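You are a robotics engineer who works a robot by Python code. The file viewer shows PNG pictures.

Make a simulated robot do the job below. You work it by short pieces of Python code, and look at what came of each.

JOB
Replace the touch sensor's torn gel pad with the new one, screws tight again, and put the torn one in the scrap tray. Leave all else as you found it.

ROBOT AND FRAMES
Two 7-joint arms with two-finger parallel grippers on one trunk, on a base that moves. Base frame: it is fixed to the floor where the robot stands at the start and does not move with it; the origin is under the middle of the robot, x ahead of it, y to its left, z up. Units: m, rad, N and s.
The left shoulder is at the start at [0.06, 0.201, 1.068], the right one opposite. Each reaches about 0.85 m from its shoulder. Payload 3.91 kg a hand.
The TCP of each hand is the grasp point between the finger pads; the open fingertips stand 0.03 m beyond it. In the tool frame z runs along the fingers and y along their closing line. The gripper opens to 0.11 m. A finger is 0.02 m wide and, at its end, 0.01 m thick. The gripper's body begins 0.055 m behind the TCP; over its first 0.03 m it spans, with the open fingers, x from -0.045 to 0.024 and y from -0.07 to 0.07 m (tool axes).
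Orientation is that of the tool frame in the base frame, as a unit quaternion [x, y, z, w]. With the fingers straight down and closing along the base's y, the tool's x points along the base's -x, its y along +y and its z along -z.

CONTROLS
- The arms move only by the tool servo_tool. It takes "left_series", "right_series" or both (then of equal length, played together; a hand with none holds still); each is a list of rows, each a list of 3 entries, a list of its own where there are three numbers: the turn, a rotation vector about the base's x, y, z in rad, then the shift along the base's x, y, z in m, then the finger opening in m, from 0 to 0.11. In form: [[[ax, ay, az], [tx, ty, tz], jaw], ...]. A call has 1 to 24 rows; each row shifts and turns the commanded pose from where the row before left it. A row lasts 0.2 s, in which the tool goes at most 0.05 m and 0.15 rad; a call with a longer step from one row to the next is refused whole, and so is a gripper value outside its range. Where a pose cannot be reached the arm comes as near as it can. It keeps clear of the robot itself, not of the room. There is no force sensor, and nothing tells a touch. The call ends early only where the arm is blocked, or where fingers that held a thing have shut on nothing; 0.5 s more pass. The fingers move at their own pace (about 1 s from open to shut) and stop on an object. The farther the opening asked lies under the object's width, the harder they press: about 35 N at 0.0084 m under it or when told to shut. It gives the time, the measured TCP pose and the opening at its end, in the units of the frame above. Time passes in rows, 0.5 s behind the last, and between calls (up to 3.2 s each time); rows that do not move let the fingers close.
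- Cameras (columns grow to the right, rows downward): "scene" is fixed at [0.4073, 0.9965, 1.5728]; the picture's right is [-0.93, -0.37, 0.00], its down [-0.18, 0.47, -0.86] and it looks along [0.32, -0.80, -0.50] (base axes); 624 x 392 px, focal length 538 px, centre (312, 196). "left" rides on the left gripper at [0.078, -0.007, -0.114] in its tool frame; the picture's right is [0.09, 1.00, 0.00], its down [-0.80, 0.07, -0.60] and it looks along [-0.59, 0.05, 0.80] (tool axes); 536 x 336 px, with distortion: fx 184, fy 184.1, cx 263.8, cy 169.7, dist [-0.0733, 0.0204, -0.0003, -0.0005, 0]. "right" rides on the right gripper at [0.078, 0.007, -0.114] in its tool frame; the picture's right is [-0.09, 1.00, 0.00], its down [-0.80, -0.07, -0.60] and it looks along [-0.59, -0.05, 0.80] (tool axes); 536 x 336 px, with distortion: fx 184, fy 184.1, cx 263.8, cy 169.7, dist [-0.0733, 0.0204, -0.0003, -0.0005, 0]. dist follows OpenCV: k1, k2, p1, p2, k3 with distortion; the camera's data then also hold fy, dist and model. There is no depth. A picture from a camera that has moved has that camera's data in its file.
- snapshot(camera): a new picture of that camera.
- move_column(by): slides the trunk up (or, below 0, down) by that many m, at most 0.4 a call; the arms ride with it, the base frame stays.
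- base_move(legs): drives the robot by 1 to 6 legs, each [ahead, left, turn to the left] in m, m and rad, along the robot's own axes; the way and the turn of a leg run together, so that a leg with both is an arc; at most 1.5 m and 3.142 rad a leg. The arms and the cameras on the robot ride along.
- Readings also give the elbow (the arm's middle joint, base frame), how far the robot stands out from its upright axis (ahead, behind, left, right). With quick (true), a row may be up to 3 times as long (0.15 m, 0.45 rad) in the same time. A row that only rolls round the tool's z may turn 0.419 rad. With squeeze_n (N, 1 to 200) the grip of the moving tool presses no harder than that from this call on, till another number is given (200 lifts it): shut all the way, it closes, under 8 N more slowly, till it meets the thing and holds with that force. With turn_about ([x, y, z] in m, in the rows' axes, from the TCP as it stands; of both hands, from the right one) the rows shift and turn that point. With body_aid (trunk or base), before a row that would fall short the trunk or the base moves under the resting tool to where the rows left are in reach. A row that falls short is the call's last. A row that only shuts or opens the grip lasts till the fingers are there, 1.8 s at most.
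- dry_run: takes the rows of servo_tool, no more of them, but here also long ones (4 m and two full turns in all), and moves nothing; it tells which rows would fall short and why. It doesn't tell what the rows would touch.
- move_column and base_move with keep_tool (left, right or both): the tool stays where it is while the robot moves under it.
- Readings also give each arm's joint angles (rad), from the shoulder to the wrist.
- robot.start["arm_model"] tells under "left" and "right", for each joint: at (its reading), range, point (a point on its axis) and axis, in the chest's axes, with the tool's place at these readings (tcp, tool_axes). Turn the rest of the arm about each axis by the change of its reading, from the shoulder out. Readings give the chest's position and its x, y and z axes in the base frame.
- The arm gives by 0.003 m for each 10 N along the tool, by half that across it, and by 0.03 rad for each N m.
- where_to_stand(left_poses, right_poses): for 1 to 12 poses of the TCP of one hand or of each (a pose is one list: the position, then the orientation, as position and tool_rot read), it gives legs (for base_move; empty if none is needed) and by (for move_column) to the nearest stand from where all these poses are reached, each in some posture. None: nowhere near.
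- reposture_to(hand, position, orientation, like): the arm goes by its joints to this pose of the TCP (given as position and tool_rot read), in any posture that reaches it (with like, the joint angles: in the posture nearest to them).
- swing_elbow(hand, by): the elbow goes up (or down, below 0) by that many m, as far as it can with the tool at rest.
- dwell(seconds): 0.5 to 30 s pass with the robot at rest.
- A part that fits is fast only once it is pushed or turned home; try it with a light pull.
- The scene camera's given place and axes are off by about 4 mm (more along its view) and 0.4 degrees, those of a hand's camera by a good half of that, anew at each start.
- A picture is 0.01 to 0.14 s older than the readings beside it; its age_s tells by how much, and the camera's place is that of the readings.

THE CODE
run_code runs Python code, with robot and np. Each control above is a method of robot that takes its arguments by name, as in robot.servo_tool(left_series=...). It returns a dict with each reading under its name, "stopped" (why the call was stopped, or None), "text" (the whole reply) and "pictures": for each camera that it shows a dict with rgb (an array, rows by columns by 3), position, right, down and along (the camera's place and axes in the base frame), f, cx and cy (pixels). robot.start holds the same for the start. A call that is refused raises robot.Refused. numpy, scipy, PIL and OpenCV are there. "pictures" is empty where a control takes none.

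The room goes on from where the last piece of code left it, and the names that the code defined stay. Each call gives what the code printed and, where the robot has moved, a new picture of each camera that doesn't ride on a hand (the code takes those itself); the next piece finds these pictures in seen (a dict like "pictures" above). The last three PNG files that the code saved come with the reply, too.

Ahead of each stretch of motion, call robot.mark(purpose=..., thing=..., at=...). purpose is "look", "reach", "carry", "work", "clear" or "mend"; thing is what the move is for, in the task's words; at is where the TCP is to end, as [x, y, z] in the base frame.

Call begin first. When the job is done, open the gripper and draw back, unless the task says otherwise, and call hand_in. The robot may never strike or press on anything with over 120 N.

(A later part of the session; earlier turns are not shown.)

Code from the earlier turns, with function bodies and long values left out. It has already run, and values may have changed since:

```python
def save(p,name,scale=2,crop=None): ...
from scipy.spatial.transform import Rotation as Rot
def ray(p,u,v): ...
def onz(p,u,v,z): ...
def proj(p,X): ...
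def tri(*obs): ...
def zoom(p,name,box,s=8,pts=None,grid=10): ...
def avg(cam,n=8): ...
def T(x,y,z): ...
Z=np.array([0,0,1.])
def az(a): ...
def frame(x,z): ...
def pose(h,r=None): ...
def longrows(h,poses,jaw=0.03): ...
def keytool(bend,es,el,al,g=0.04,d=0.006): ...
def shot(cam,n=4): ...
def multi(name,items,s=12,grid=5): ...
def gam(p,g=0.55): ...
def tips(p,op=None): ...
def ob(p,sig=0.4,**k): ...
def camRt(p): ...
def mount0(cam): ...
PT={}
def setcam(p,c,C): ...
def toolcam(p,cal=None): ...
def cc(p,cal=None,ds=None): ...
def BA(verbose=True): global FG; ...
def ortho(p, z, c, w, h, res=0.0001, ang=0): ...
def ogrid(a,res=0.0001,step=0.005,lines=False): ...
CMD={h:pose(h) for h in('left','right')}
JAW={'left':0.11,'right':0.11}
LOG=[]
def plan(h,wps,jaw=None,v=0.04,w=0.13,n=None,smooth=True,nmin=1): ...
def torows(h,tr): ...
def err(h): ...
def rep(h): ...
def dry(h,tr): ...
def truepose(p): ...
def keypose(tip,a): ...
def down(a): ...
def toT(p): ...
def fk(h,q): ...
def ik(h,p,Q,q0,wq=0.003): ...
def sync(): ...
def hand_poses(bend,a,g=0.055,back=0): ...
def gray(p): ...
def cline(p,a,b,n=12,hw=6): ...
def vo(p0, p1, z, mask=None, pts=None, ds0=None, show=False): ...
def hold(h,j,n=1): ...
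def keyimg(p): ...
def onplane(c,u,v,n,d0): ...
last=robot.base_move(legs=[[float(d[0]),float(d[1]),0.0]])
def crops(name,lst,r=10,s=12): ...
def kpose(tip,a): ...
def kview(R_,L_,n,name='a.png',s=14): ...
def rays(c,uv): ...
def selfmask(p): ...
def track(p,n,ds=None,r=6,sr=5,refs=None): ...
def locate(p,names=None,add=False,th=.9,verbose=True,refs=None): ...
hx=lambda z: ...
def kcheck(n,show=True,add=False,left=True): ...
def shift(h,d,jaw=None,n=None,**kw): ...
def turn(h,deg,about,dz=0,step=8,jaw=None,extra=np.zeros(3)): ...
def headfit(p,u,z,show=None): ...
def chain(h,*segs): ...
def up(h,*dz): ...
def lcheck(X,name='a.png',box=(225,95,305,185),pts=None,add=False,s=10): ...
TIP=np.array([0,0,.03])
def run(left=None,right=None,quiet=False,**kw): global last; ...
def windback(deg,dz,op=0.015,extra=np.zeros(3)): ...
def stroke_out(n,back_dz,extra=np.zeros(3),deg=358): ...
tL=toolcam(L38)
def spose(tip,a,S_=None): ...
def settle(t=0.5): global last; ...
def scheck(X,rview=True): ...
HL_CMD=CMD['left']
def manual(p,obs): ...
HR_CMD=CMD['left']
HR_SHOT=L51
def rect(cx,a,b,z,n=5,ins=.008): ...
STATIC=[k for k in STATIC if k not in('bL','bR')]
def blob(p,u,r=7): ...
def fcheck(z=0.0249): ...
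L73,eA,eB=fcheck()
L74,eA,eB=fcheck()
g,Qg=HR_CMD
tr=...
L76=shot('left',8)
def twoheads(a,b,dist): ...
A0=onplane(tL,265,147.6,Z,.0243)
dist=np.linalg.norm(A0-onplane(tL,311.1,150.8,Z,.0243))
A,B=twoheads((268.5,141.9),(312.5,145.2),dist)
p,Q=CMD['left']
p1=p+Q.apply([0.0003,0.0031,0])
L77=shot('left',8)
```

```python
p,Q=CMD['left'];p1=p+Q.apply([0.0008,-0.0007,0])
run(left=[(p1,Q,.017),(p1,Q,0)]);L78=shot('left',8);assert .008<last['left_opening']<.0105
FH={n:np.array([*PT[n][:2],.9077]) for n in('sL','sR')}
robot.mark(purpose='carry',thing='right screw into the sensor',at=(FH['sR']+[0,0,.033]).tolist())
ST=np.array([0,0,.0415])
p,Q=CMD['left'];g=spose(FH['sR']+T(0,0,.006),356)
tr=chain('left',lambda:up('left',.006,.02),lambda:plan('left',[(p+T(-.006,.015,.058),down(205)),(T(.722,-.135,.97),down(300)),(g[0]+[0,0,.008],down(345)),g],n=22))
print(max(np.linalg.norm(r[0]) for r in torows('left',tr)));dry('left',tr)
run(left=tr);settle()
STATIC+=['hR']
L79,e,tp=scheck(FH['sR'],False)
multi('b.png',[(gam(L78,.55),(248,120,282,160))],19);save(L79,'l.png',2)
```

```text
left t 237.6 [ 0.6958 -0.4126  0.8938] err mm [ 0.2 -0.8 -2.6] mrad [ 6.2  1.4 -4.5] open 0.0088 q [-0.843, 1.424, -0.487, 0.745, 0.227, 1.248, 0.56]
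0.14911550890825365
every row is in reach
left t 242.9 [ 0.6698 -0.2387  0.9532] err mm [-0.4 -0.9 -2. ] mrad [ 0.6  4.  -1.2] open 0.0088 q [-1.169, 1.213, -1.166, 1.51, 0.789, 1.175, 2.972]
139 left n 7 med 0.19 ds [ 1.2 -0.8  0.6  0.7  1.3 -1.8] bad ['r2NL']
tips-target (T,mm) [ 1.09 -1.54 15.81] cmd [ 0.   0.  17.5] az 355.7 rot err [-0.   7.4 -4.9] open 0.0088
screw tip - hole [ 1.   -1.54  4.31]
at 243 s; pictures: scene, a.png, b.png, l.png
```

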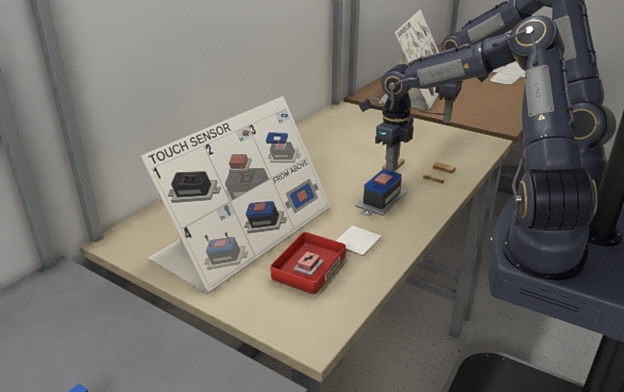

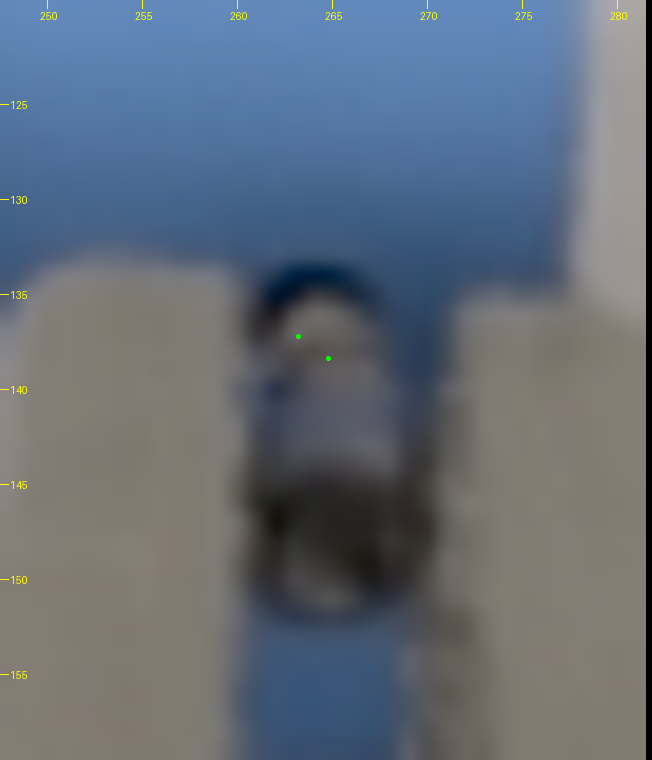

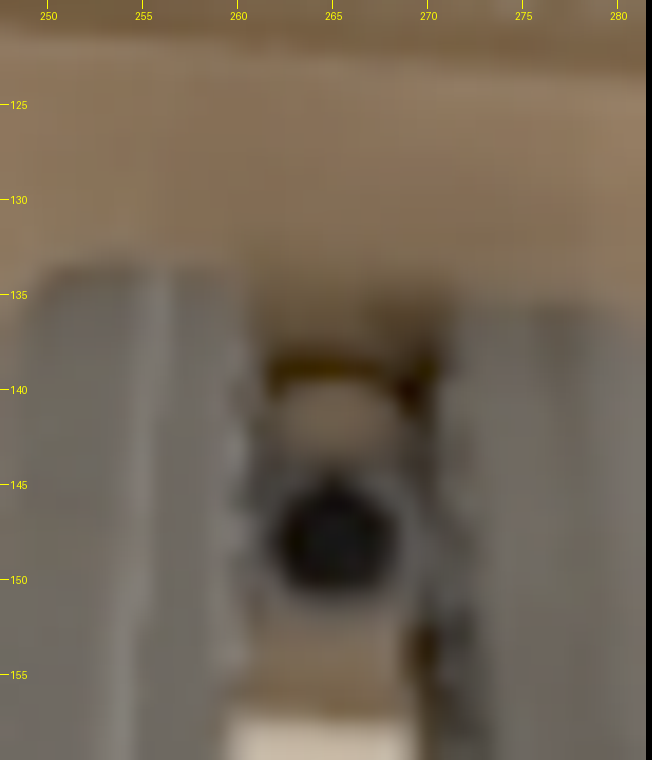

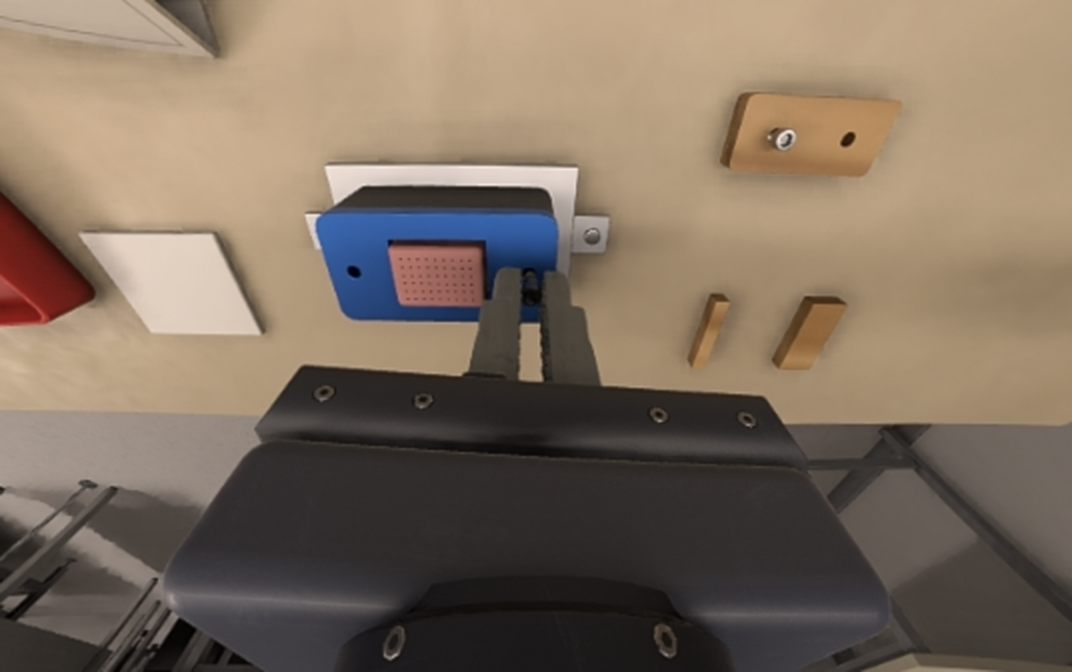

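```python
ST=np.array([0.0007,-0.0001,.0415])
shift('left',[-1.3,1.0,-3.2],quiet=True)
L80,e,tp=scheck(FH['sR'],False)
```

```text
140 left n 7 med 0.16 ds [ 1.5 -0.2  0.9  0.7  1.1 -2.6] bad ['tbFL', 'r2NL']
tips-target (T,mm) [-0.56 -0.7  12.89] cmd [-1.3  1.  14.3] az 355.7 rot err [ 0.2  5.2 -5.7] open 0.0088
screw tip - hole [ 0.08 -0.65  1.39]
at 244 s; pictures: scene, a.png
```

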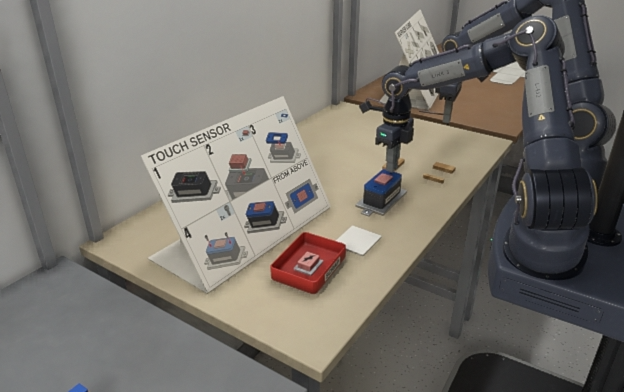

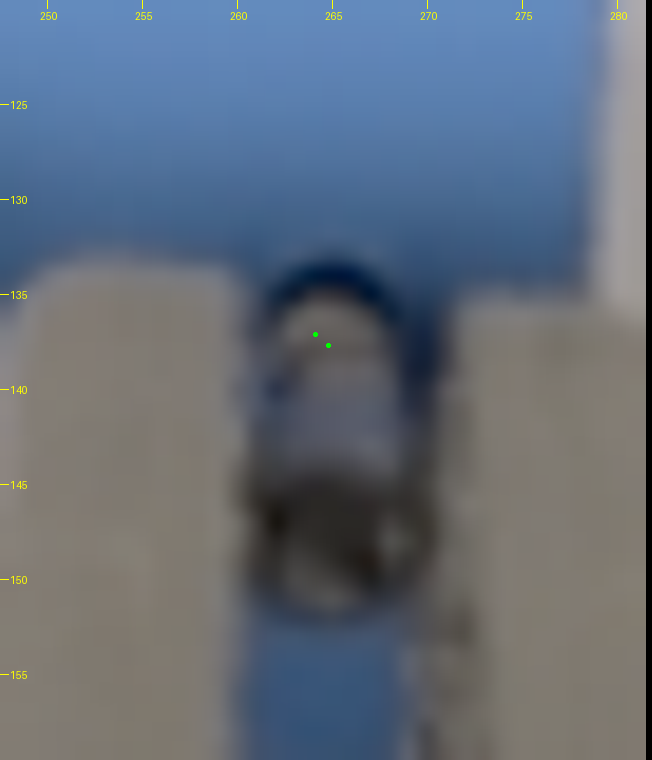

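```python
p,Q=CMD['left']
run(left=[(p+T(0,y,-d),Q,0) for y,d in((0,.0015),(0,.004),(.0002,.007),(.0003,.009),(.0003,.0105))],quiet=True)
L81,e,tp=scheck(FH['sR'],False)
```

```text
141 left n 5 med 0.1 ds [ 1.6 -1.8  0.   1.2 -0.2 -0.9] bad []
tips-target (T,mm) [-0.56 -0.36  2.61] cmd [-1.3  1.3  3.8] az 355.8 rot err [ 0.8  6.  -4. ] open 0.0088
screw tip - hole [ 0.08 -0.3  -8.89]
at 245 s; pictures: scene, a.png
```

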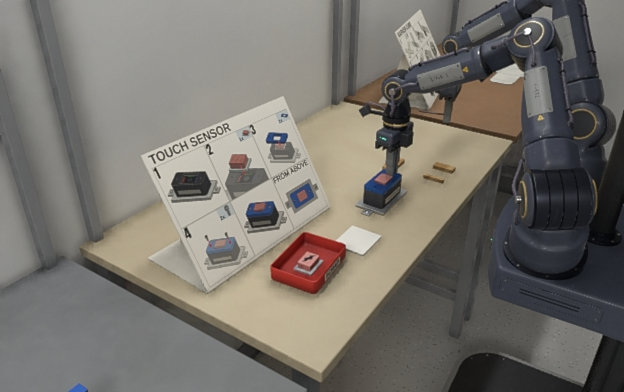

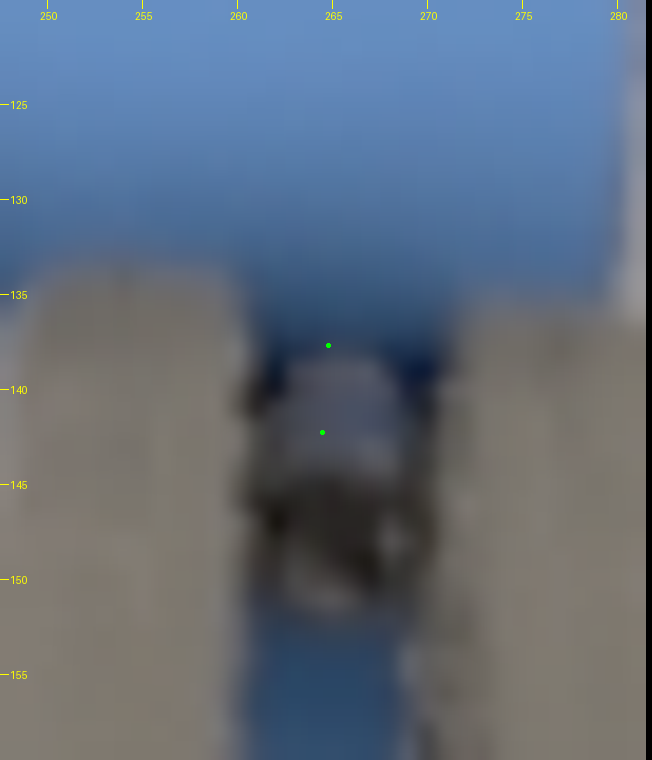

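```python
import inspect
print(STATIC, CMD['left'], JAW)
r=lcheck(FH['sR'],'a.png')
print(r[1])
```

```text
['plNR', 'plNL', 'plFL', 'tbNL', 'tbFL', 'boltR', 'tabNR', 'r2NR', 'r2NL', 'r2FL', 'r1NR', 'r1NL', 'r1FL', 'shNL', 'shFR', 'shFL', 'hR'] (array([ 0.6692, -0.2363,  0.9415]), Rotation.from_matrix(array([[ 0.9611, -0.2762,  0.    ],
                            [-0.2762, -0.9611, -0.    ],
                            [ 0.    ,  0.    , -1.    ]]))) {'left': 0, 'right': 0}
142 left n 5 med 0.1 ds [ 1.6 -1.8  0.   1.2 -0.2 -0.9] bad []
tips-target (T,mm) [-0.56 -0.36  2.61] cmd [-1.3  1.3  3.8] az 355.8 rot err [ 0.8  6.  -4. ] open 0.0088
[-0.5559 -0.3553  2.6128]
at 245 s; pictures: a.png
```

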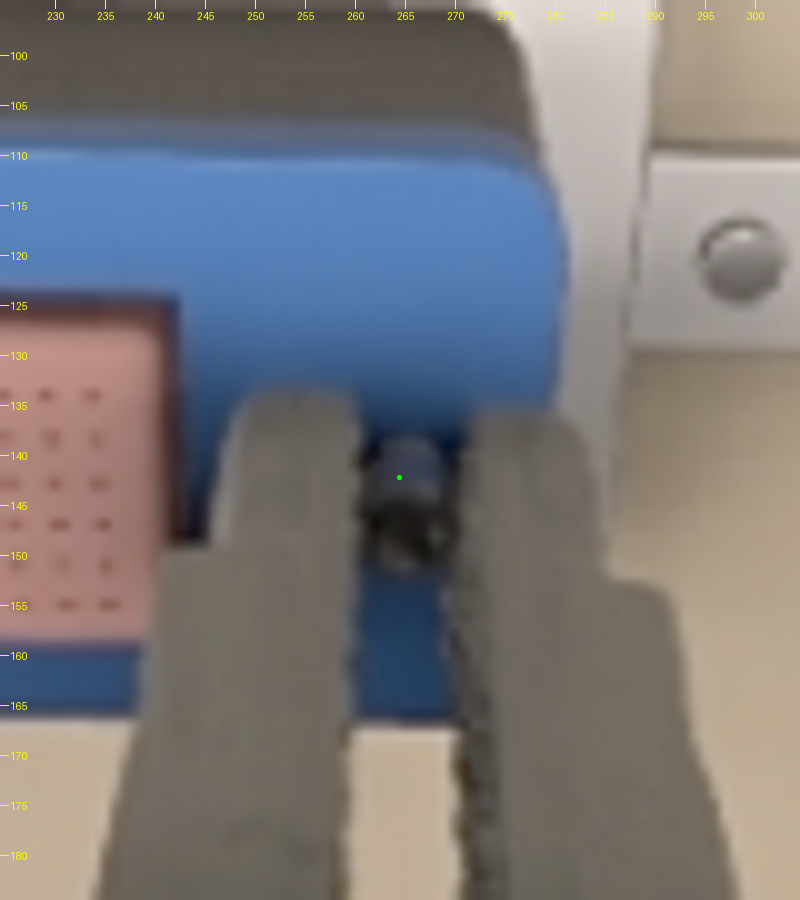

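```python
for c,l in LOG[-8:]:
    p=np.array(l['left_position']);print(l['t'],(toT(c['left'][0]-FH['sR'])*1000).round(1),(toT(p-c['left'][0])*1000).round(1),l['left_opening'])
print(last['t'],(toT(np.array(last['left_position'])-CMD['left'][0])*1000).round(1))
S_=shot('scene',4);save(S_,'b.png',2)
```

```text
230.0 [ 2.  45.  26.4] [-2.5 -1.5 -0.9] 0.0581
230.8 [ 2.  45.  26.4] [-1.3 -1.2 -1. ] 0.0697
234.6 [  62.2 -167.2   -2.3] [-1.8 -4.1 -1.5] 0.0168
236.1 [  61.9 -164.1  -11.3] [-0.  -1.8 -1.9] 0.0168
237.6 [  61.1 -164.8  -11.3] [ 0.4 -0.8 -2.6] 0.0088
242.9 [ 0.   0.  47.5] [-0.3 -1.  -2. ] 0.0088
244.1 [-1.3  1.  44.3] [-0.6 -1.8 -2.3] 0.0088
245.3 [-1.3  1.3 33.8] [-1.  -0.3 -1.2] 0.0088
245.3 [-1.  -0.3 -1.2]
at 245 s; pictures: b.png
```

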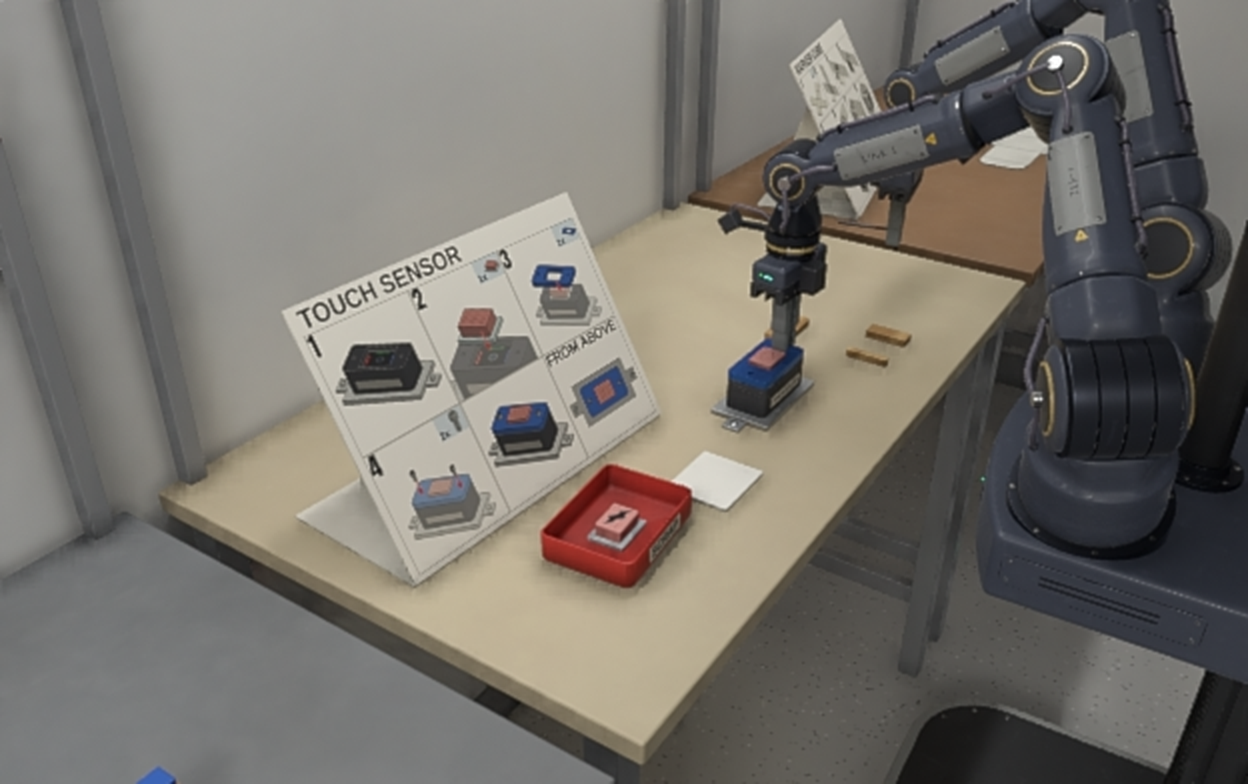

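```python
robot.mark(purpose='work',thing='right screw',at=list(map(float,CMD['left'][0]-0.001*Z)))
run(left=turn('left',-356,TIP,dz=-0.0011,step=22.6)+[],quiet=True)
r=lcheck(FH['sR'],'a.png');rep('left')
```

```text
144 left n 5 med 0.08 ds [ 2.3 -1.2  0.6 -1.9 -1.   0.9] bad []
tips-target (T,mm) [-0.36 -0.09  1.6 ] cmd [-1.3  1.3  2.7] az 359.6 rot err [-3.6 -1.5 -7.6] open 0.0088
left t 249.0 [ 0.6676 -0.2365  0.9387] err mm [-1.6 -0.2 -1.7] mrad [-2.   0.2 -8.4] open 0.0088 q [-0.319, 0.869, 0.291, 1.532, -0.613, 1.044, -2.274]
at 249 s; pictures: scene, a.png
```

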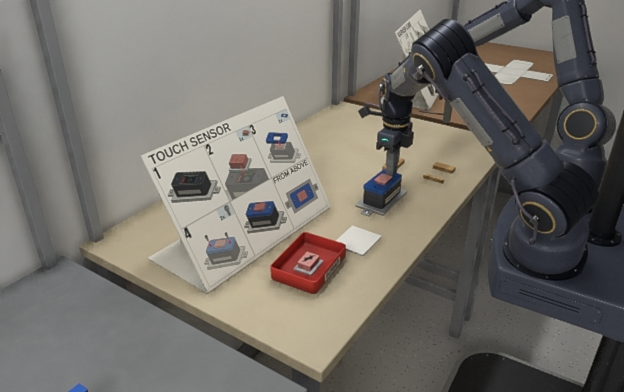

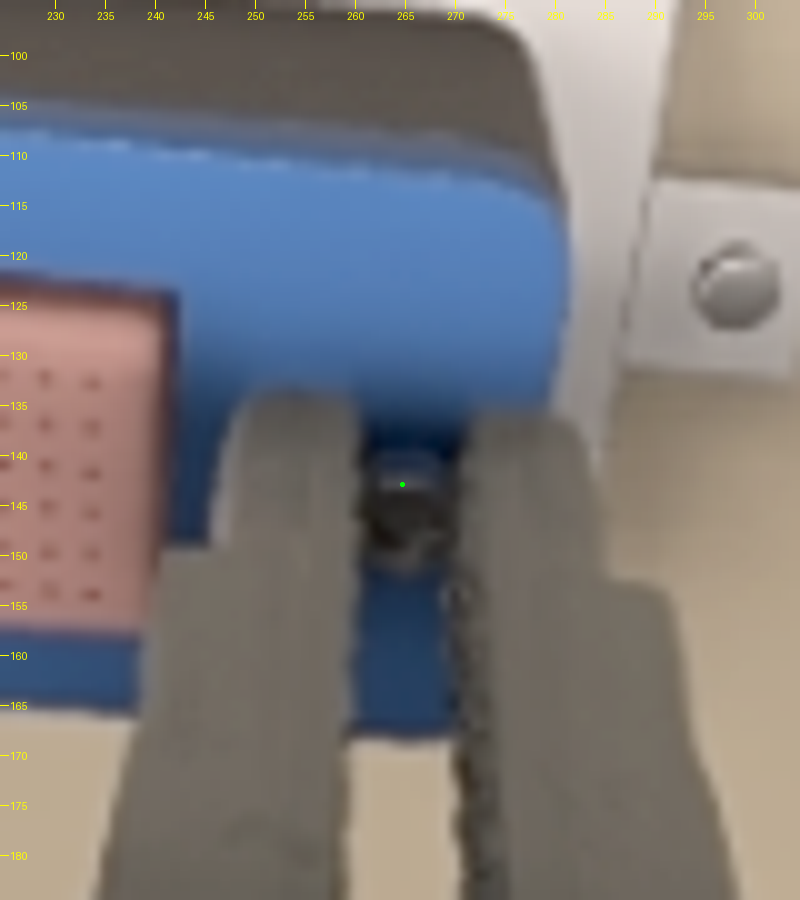

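```python
A0=r[0]
shift('left',[0,0,3.0],n=2,quiet=True)
r=lcheck(FH['sR'],None);rep('left')
multi('a.png',[(gam(A0,.55),(248,125,282,160),None),(gam(r[0],.55),(248,125,282,160),None)],19)
```

```text
145 left n 5 med 0.09 ds [ 2.2 -1.4  0.6 -1.2 -1.1 -0.4] bad []
tips-target (T,mm) [-0.38 -0.22  1.58] cmd [-1.3  1.3  5.7] az 359.6 rot err [-3.4  2.5 -6.9] open 0.0088
left t 249.5 [ 0.6677 -0.2365  0.9387] err mm [-1.5 -0.2 -4.7] mrad [-1.6  4.2 -6.5] open 0.0088 q [-0.318, 0.867, 0.291, 1.531, -0.609, 1.047, -2.274]
at 250 s; pictures: scene, a.png
```

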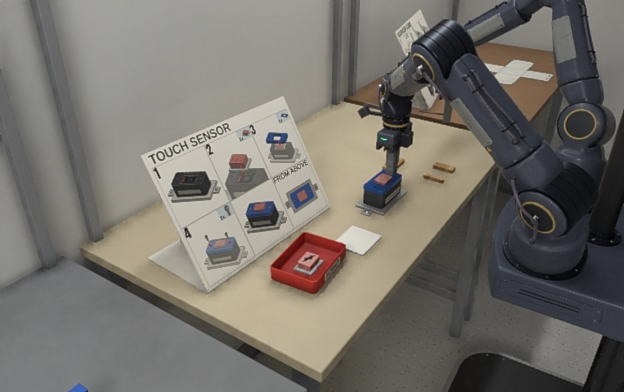

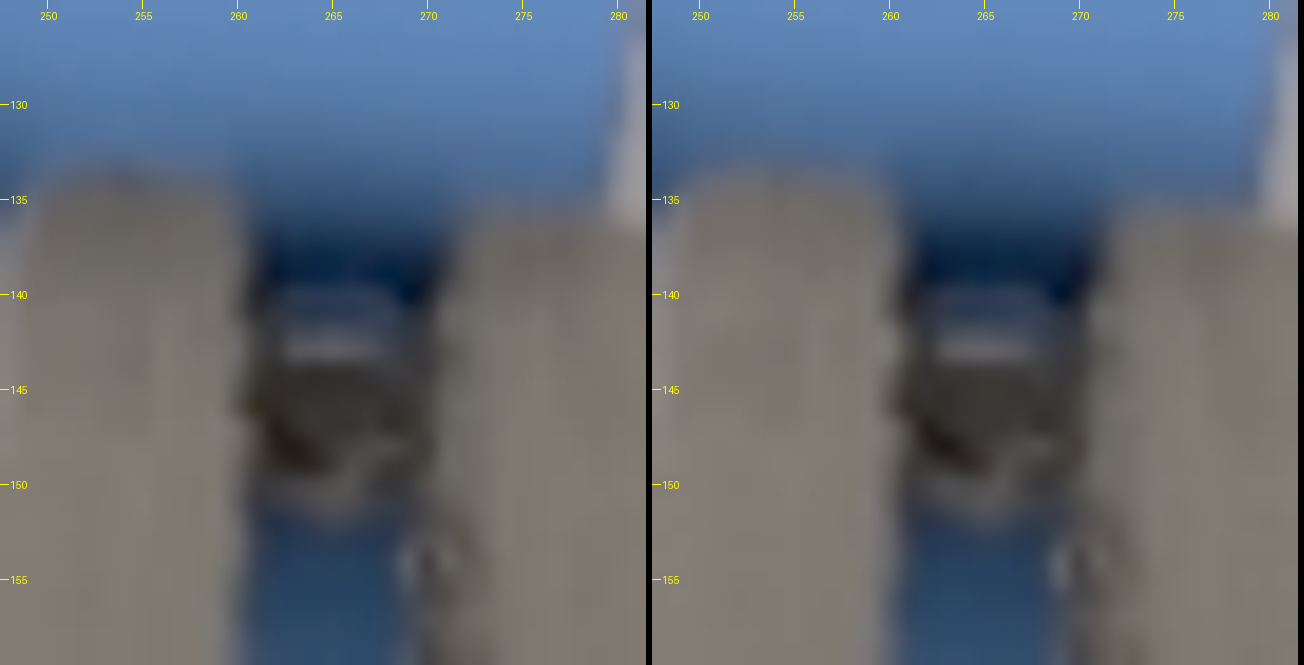

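```python
def rewind(n,deg,zend,op=0.015,ztop=9.5,xy=None):
    # open, roll CCW by deg above the gel, come down to cmd height zend (mm above frame)
    p,Q=CMD['left'];c=p+Q.apply(TIP);z0=(c[2]-FH[n][2])*1000
    c1=c.copy() if xy is None else FH[n]+T(xy[0]/1000,xy[1]/1000,0)
    N=int(np.ceil(abs(deg)/22.6));tr=hold('left',op)
    zs=[ztop]*N;zs[0]=max(z0,(z0+2*ztop)/3);zs[-1]=(ztop+zend)/2
    for i in range(1,N+1):
        Qn=Rot.from_euler('z',deg*i/N,degrees=True)*Q;ci=c+(c1-c)*i/N;ci[2]=FH[n][2]+zs[i-1]/1000
        tr.append((ci-Qn.apply(TIP),Qn,op))
    ci=c1.copy();ci[2]=FH[n][2]+zend/1000
    tr.append((ci-Qn.apply(TIP),Qn,op))
    return tr
tr=rewind('sR',356,2.9)
print(np.round(np.array([list(r_[0])+list(r_[1])+[r_[2]] for r_ in torows('left',tr)]),4))
try:
    d=robot.dry_run(left_series=torows('left',tr));print(d['text'])
except Exception as e: print(e)
```

```text
[[ 0.      0.      0.      0.      0.      0.      0.015 ]
 [ 0.      0.      0.3883  0.      0.      0.0025  0.015 ]
 [ 0.      0.      0.3883  0.      0.      0.0013  0.015 ]
 [ 0.      0.      0.3883  0.      0.      0.      0.015 ]
 [ 0.      0.      0.3883  0.      0.      0.      0.015 ]
 [ 0.      0.      0.3883  0.      0.      0.      0.015 ]
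 [ 0.      0.      0.3883  0.      0.      0.      0.015 ]
 [ 0.      0.      0.3883  0.      0.      0.      0.015 ]
 [ 0.      0.      0.3883  0.      0.      0.      0.015 ]
 [ 0.      0.      0.3883  0.      0.      0.      0.015 ]
 [ 0.      0.      0.3883  0.      0.      0.      0.015 ]
 [ 0.      0.      0.3883  0.      0.      0.      0.015 ]
 [ 0.      0.      0.3883  0.      0.      0.      0.015 ]
 [ 0.      0.      0.3883  0.      0.      0.      0.015 ]
 [ 0.      0.      0.3883  0.      0.      0.      0.015 ]
 [ 0.      0.      0.3883  0.      0.      0.      0.015 ]
 [ 0.      0.      0.3883  0.      0.     -0.0033  0.015 ]
 [ 0.      0.      0.      0.      0.     -0.0033  0.015 ]]
every row is in reach
at 250 s; pictures: scene
```

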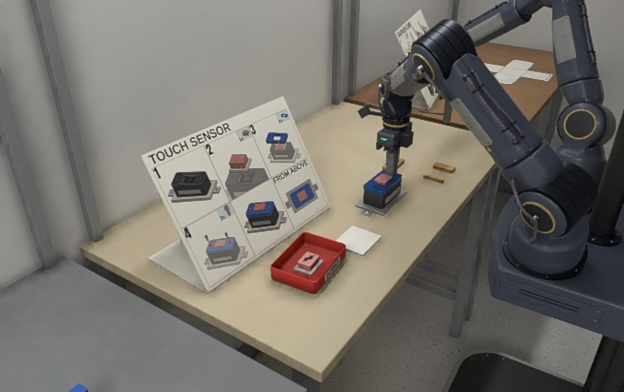

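```python
robot.mark(purpose='work',thing='right screw',at=list(map(float,tr[-1][0])))
try:
    run(left=tr,quiet=True)
    r=lcheck(FH['sR'],'a.png');rep('left')
except robot.Refused as e: print('refused',e)
```

```text
refused row 2 steps farther than a row can; nothing moved
at 250 s; pictures: scene
```

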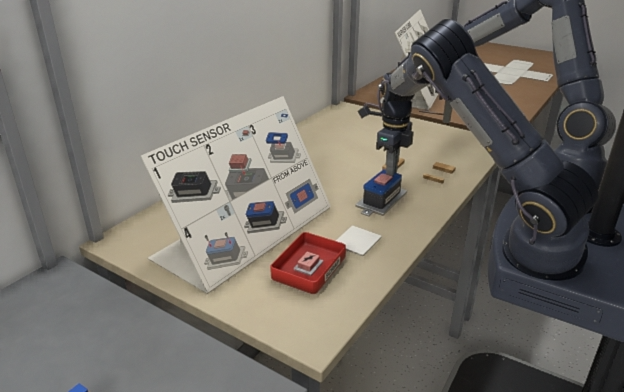

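```python
def rewind(n,deg,zend,op=0.015,ztop=9.5,xy=None):
    p,Q=CMD['left'];c=p+Q.apply(TIP)
    c1=c.copy() if xy is None else FH[n]+T(xy[0]/1000,xy[1]/1000,0)
    N=int(np.ceil((abs(deg)-20)/22.6));tr=hold('left',op)
    angs=[8]+list(np.linspace(8,deg-12,N+1)[1:])+[deg-4,deg];zs=[ztop]*(N+1)+[(ztop+zend)/2,zend]
    for a,z in zip(angs,zs):
        Qn=Rot.from_euler('z',a,degrees=True)*Q;ci=c1.copy();ci[2]=FH[n][2]+z/1000
        tr.append((ci-Qn.apply(TIP),Qn,op))
    return tr
tr=rewind('sR',356,2.9)
run(left=tr,quiet=True)
r=lcheck(FH['sR'],'a.png');rep('left')
```

```text
146 left n 6 med 0.13 ds [ 2.1 -1.4  0.7 -0.1 -1.5 -0.6] bad []
tips-target (T,mm) [-0.74 -0.59  1.67] cmd [-1.3  1.3  2.9] az 356.0 rot err [-2.1  2.4  0.3] open 0.0147
left t 254.1 [ 0.6674 -0.2368  0.9387] err mm [-1.8 -0.5 -1.9] mrad [-1.4  4.2  0.8] open 0.0147 q [-1.155, 1.215, -1.131, 1.529, 0.787, 1.133, 2.972]
at 254 s; pictures: scene, a.png
```

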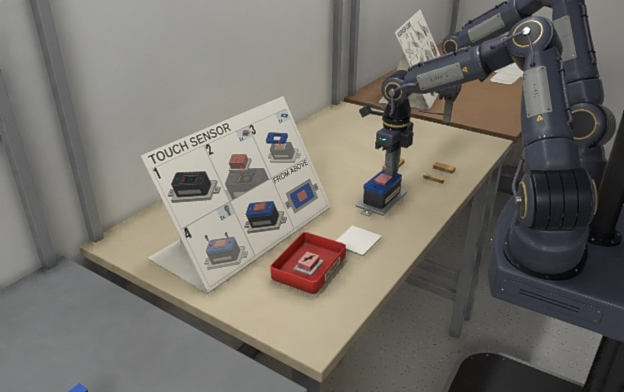

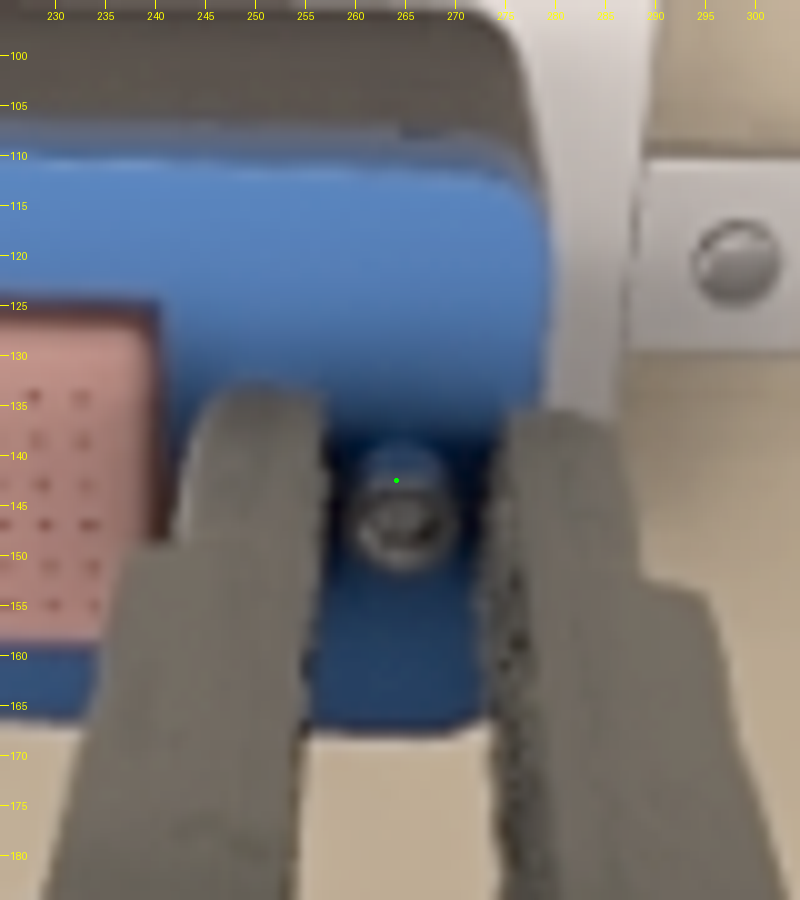

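```python
L_=r[0]
u=proj(cc(L_),FH['sL'])[0];print(u)
b=u.round().astype(int)
zoom(gam(L_,.65),'a.png',(b[0]-25,b[1]-45,b[0]+115,b[1]+35),8,proj(cc(L_),np.array([FH['sL'],FH['sR']])),grid=10)
zoom(gam(L_,.65),'b.png',(b[0]-12,b[1]-12,b[0]+12,b[1]+12),25,proj(cc(L_),np.array([FH['sL']])),grid=2)
print(toT(FH['sL']),toT(FH['sR']))
```

```text
[170.2693 141.2736]
[ 0.7052 -0.0068  0.9077] [ 0.7051 -0.0929  0.9077]
at 254 s; pictures: a.png, b.png
```

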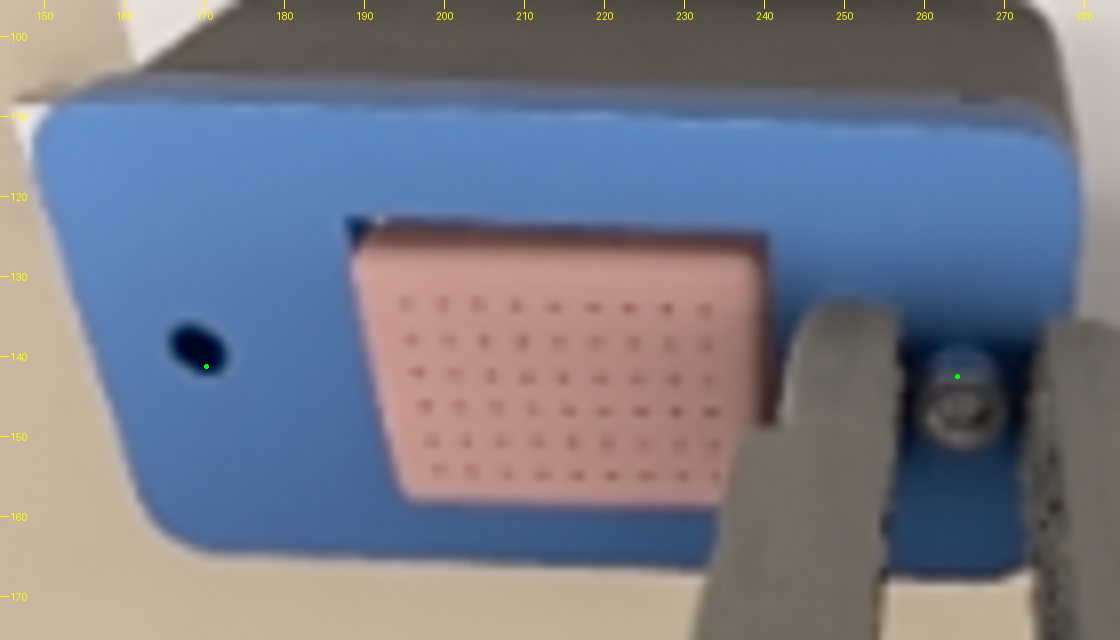

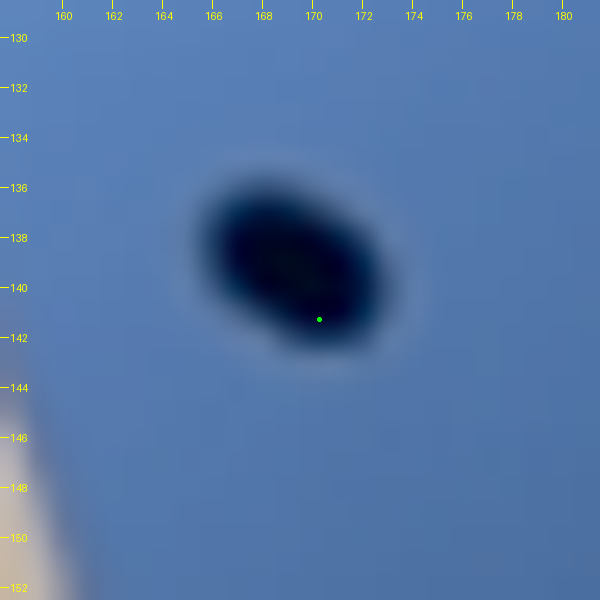

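```python
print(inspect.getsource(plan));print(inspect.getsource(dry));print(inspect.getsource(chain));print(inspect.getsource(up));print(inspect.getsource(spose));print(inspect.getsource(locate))
print(toT(onz(cc(L_),np.array([169.2,139.1]),FH['sL'][2])-FH['sL'])*1000)
print(toT(HL_CMD[0]-PT['hL'])*1000)
for c,l in LOG[-8:-5]:
    p=np.array(l['left_position']);print(l['t'],(toT(c['left'][0]-PT['hR'])*1000).round(1),(toT(p-PT['hR'])*1000).round(1),l['left_opening'],np.degrees(np.arctan2(*toT(c['left'][1].apply([1,0,0]))[1::-1]))%360,l['left_joint angles'])
```

```text
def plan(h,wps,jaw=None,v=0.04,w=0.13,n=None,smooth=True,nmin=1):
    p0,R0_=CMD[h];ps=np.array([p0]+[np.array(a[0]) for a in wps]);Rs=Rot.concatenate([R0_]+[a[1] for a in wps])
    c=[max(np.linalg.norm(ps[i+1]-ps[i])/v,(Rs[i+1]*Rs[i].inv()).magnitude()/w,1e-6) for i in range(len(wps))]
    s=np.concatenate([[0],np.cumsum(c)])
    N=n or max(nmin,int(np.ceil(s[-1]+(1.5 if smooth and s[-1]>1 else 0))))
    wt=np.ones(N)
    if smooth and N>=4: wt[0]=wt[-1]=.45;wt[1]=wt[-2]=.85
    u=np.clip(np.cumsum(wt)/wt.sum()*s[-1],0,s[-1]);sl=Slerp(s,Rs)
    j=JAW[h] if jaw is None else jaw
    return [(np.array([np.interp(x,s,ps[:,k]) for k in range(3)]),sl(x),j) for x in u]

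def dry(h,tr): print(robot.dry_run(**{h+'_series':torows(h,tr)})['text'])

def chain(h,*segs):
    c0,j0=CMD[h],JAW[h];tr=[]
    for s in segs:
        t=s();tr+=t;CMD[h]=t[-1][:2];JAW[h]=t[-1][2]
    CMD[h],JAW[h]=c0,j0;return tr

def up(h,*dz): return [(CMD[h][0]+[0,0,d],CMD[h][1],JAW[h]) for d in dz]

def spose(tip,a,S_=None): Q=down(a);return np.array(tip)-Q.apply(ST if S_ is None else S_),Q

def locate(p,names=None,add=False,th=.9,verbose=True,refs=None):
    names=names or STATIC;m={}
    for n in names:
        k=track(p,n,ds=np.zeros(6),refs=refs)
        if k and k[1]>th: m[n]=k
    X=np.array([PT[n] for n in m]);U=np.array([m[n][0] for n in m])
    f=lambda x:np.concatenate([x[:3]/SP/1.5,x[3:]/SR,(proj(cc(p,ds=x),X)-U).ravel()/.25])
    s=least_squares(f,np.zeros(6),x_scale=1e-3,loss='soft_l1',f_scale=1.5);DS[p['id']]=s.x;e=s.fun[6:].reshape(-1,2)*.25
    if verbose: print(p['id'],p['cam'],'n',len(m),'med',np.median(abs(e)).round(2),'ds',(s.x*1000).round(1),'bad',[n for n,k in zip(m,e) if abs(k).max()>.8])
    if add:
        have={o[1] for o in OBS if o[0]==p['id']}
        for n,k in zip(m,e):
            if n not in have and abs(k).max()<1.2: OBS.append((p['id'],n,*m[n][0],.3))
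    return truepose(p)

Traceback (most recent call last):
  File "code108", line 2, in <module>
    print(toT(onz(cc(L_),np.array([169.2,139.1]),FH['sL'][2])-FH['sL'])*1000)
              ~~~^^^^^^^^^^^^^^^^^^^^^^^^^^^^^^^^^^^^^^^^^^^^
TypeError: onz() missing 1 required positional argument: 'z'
at 254 s; pictures: none, as the robot has not moved
```

```python
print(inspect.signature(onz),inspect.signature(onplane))
print(toT(onz(cc(L_),169.2,139.1,FH['sL'][2])-FH['sL'])*1000)
print(toT(HL_CMD[0]-PT['hL'])*1000)
for c,l in LOG[-9:-5]:
    p=np.array(l['left_position']);print(l['t'],(toT(c['left'][0]-PT['hR'])*1000).round(1),(toT(p-PT['hR'])*1000).round(1),l['left_opening'],np.degrees(np.arctan2(*toT(c['left'][1].apply([1,0,0]))[1::-1]))%360,l['left_joint angles'])
for c,l in LOG:
    if np.linalg.norm(c['left'][0]-HL_CMD[0])<0.002:
        p=np.array(l['left_position']);print('HL',l['t'],(toT(c['left'][0]-PT['hL'])*1000).round(1),(toT(p-PT['hL'])*1000).round(1),l['left_opening'])
pre=PT['hL']+T(-0.0013,0.0013,0.0455)
p0=CMD['left'][0]
tr=chain('left',lambda:up('left',0.008,0.022),lambda:plan('left',[(p0+T(0.035,-0.075,0.025),down(356)),(pre+0.025*Z,down(356)),(pre,down(356))],jaw=0.018,v=0.03))
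dry('left',tr)
```

```text
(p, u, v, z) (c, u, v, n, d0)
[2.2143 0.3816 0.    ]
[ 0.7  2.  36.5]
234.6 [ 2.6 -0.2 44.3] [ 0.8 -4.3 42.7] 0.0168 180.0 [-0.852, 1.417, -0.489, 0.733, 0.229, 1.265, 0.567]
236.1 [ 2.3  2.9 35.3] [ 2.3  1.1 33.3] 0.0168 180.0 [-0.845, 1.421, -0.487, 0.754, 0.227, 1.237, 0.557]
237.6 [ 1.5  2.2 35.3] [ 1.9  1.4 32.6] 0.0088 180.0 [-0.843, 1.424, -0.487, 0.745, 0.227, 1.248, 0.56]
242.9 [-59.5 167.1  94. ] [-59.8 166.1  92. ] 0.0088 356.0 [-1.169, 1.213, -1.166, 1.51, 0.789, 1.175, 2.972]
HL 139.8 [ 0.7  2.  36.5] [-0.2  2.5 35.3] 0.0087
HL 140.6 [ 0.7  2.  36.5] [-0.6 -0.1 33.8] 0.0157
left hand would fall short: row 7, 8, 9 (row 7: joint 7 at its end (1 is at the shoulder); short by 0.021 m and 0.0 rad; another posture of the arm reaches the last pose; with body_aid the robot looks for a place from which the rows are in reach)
at 254 s; pictures: scene
```

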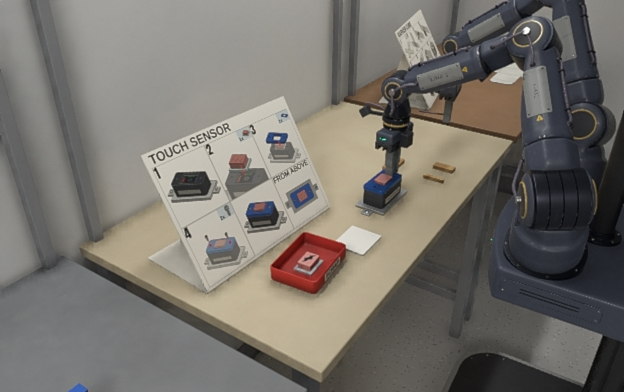

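```python
pre=PT['hL']+T(0.001,0.002,0.0455)
for a in (330,320,300):
    tr=chain('left',lambda:up('left',0.008,0.022),lambda:plan('left',[(p0+T(0.035,-0.075,0.025),down((356+a)/2)),(pre+0.025*Z,down(a)),(pre,down(a))],jaw=0.018,v=0.03))
    print(a,len(tr));dry('left',tr+[(tr[-1][0]-0.011*Z,tr[-1][1],0.018)])
```

```text
330 10
every row is in reach
320 10
every row is in reach
300 12
every row is in reach
at 254 s; pictures: scene
```

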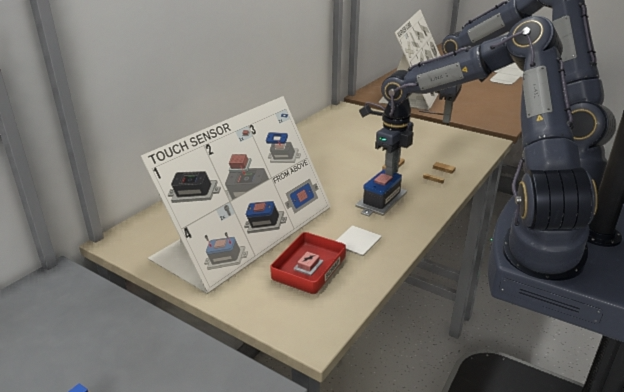

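```python
a=320
tr=chain('left',lambda:up('left',0.008,0.022),lambda:plan('left',[(p0+T(0.035,-0.075,0.025),down((356+a)/2)),(pre+0.025*Z,down(a)),(pre,down(a))],jaw=0.018,v=0.03))
robot.mark(purpose='reach',thing='left screw',at=list(map(float,pre-0.011*Z)))
run(left=tr+[tr[-1]])
r=lcheck(PT['hL'],'a.png');save(r[0],'b.png',2)
```

```text
left t 256.7 [ 0.7013 -0.3745  0.9041] err mm [-2.2 -1.7 -2.5] mrad [-2.7  3.6 -3.1] open 0.0178 q [-0.991, 1.442, -0.948, 0.935, 0.71, 1.264, 2.723]
147 left n 1 med 0.02 ds [ 1.2  0.5 -0.4  0.1 -0.1  0.1] bad []
tips-target (T,mm) [ 0.23  0.53 12.59] cmd [ 1.   2.  15.5] az 319.8 rot err [-3.3  2.8 -3. ] open 0.0178
at 257 s; pictures: scene, a.png, b.png
```

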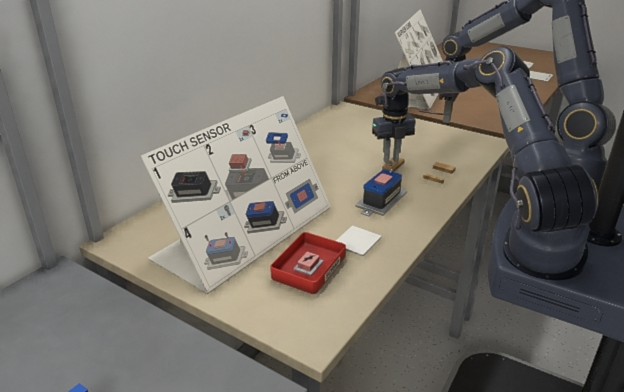

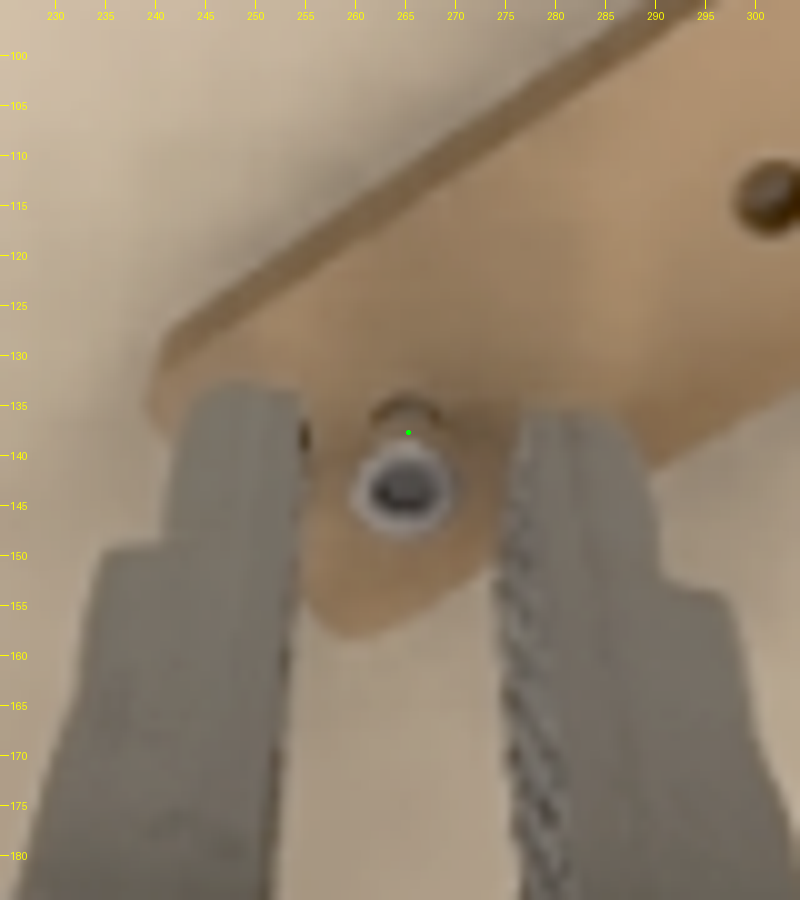

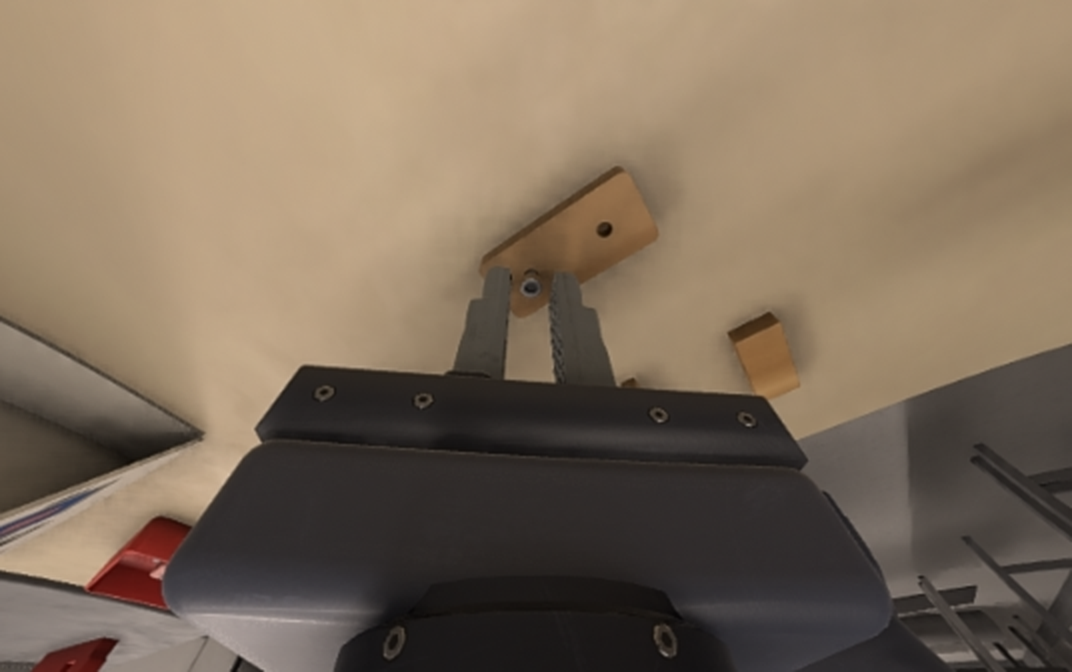

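```python
L_=r[0]
print(proj(toolcam(L_),np.array([[0,0,.0343],[-.001,0,.0343],[0,0,.0253],[0,0,.0243]])))
xh=toT(CMD['left'][1].apply([1,0,0]))
shift('left',np.array([0,0,-9.3])-0.9*xh,n=3)
r=lcheck(PT['hL'],'a.png')
```

```text
[[264.8256 141.9274]
 [264.7261 142.8898]
 [264.8477 146.7593]
 [264.8502 147.3235]]
left t 257.8 [ 0.7015 -0.3736  0.8949] err mm [-1.4 -1.5 -2.4] mrad [-2.7  3.6 -3.1] open 0.0178 q [-0.988, 1.454, -0.941, 0.944, 0.714, 1.243, 2.717]
148 left n 1 med 0.01 ds [ 0.8  0.3 -0.3  0.1 -0.1  0.1] bad []
tips-target (T,mm) [-0.05  1.13  3.45] cmd [0.31 2.58 6.2 ] az 319.8 rot err [-3.3  2.8 -3. ] open 0.0178
at 258 s; pictures: scene, a.png
```

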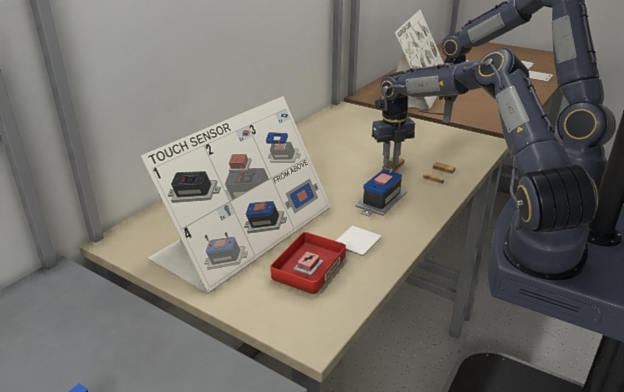

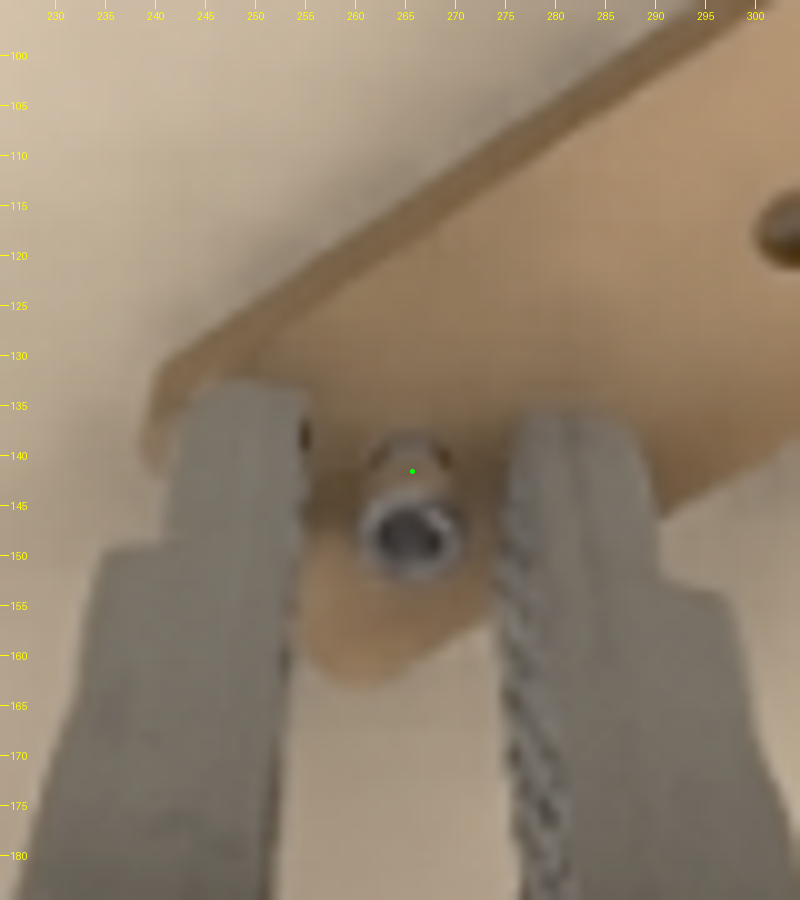

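```python
L_=r[0]
pts=np.array([PT['hL'],PT['hL']+0.0083*Z,PT['hL']+0.012*Z])
b=proj(cc(A0),PT['hL'])[0].round().astype(int);print(b)
multi('a.png',[(gam(A0,.7),(b[0]-14,b[1]-14,b[0]+18,b[1]+18),proj(cc(A0),pts)),(gam(L_,.7),(249,128,281,160),proj(cc(L_),pts))],19)
```

```text
[396  78]
at 258 s; pictures: a.png
```

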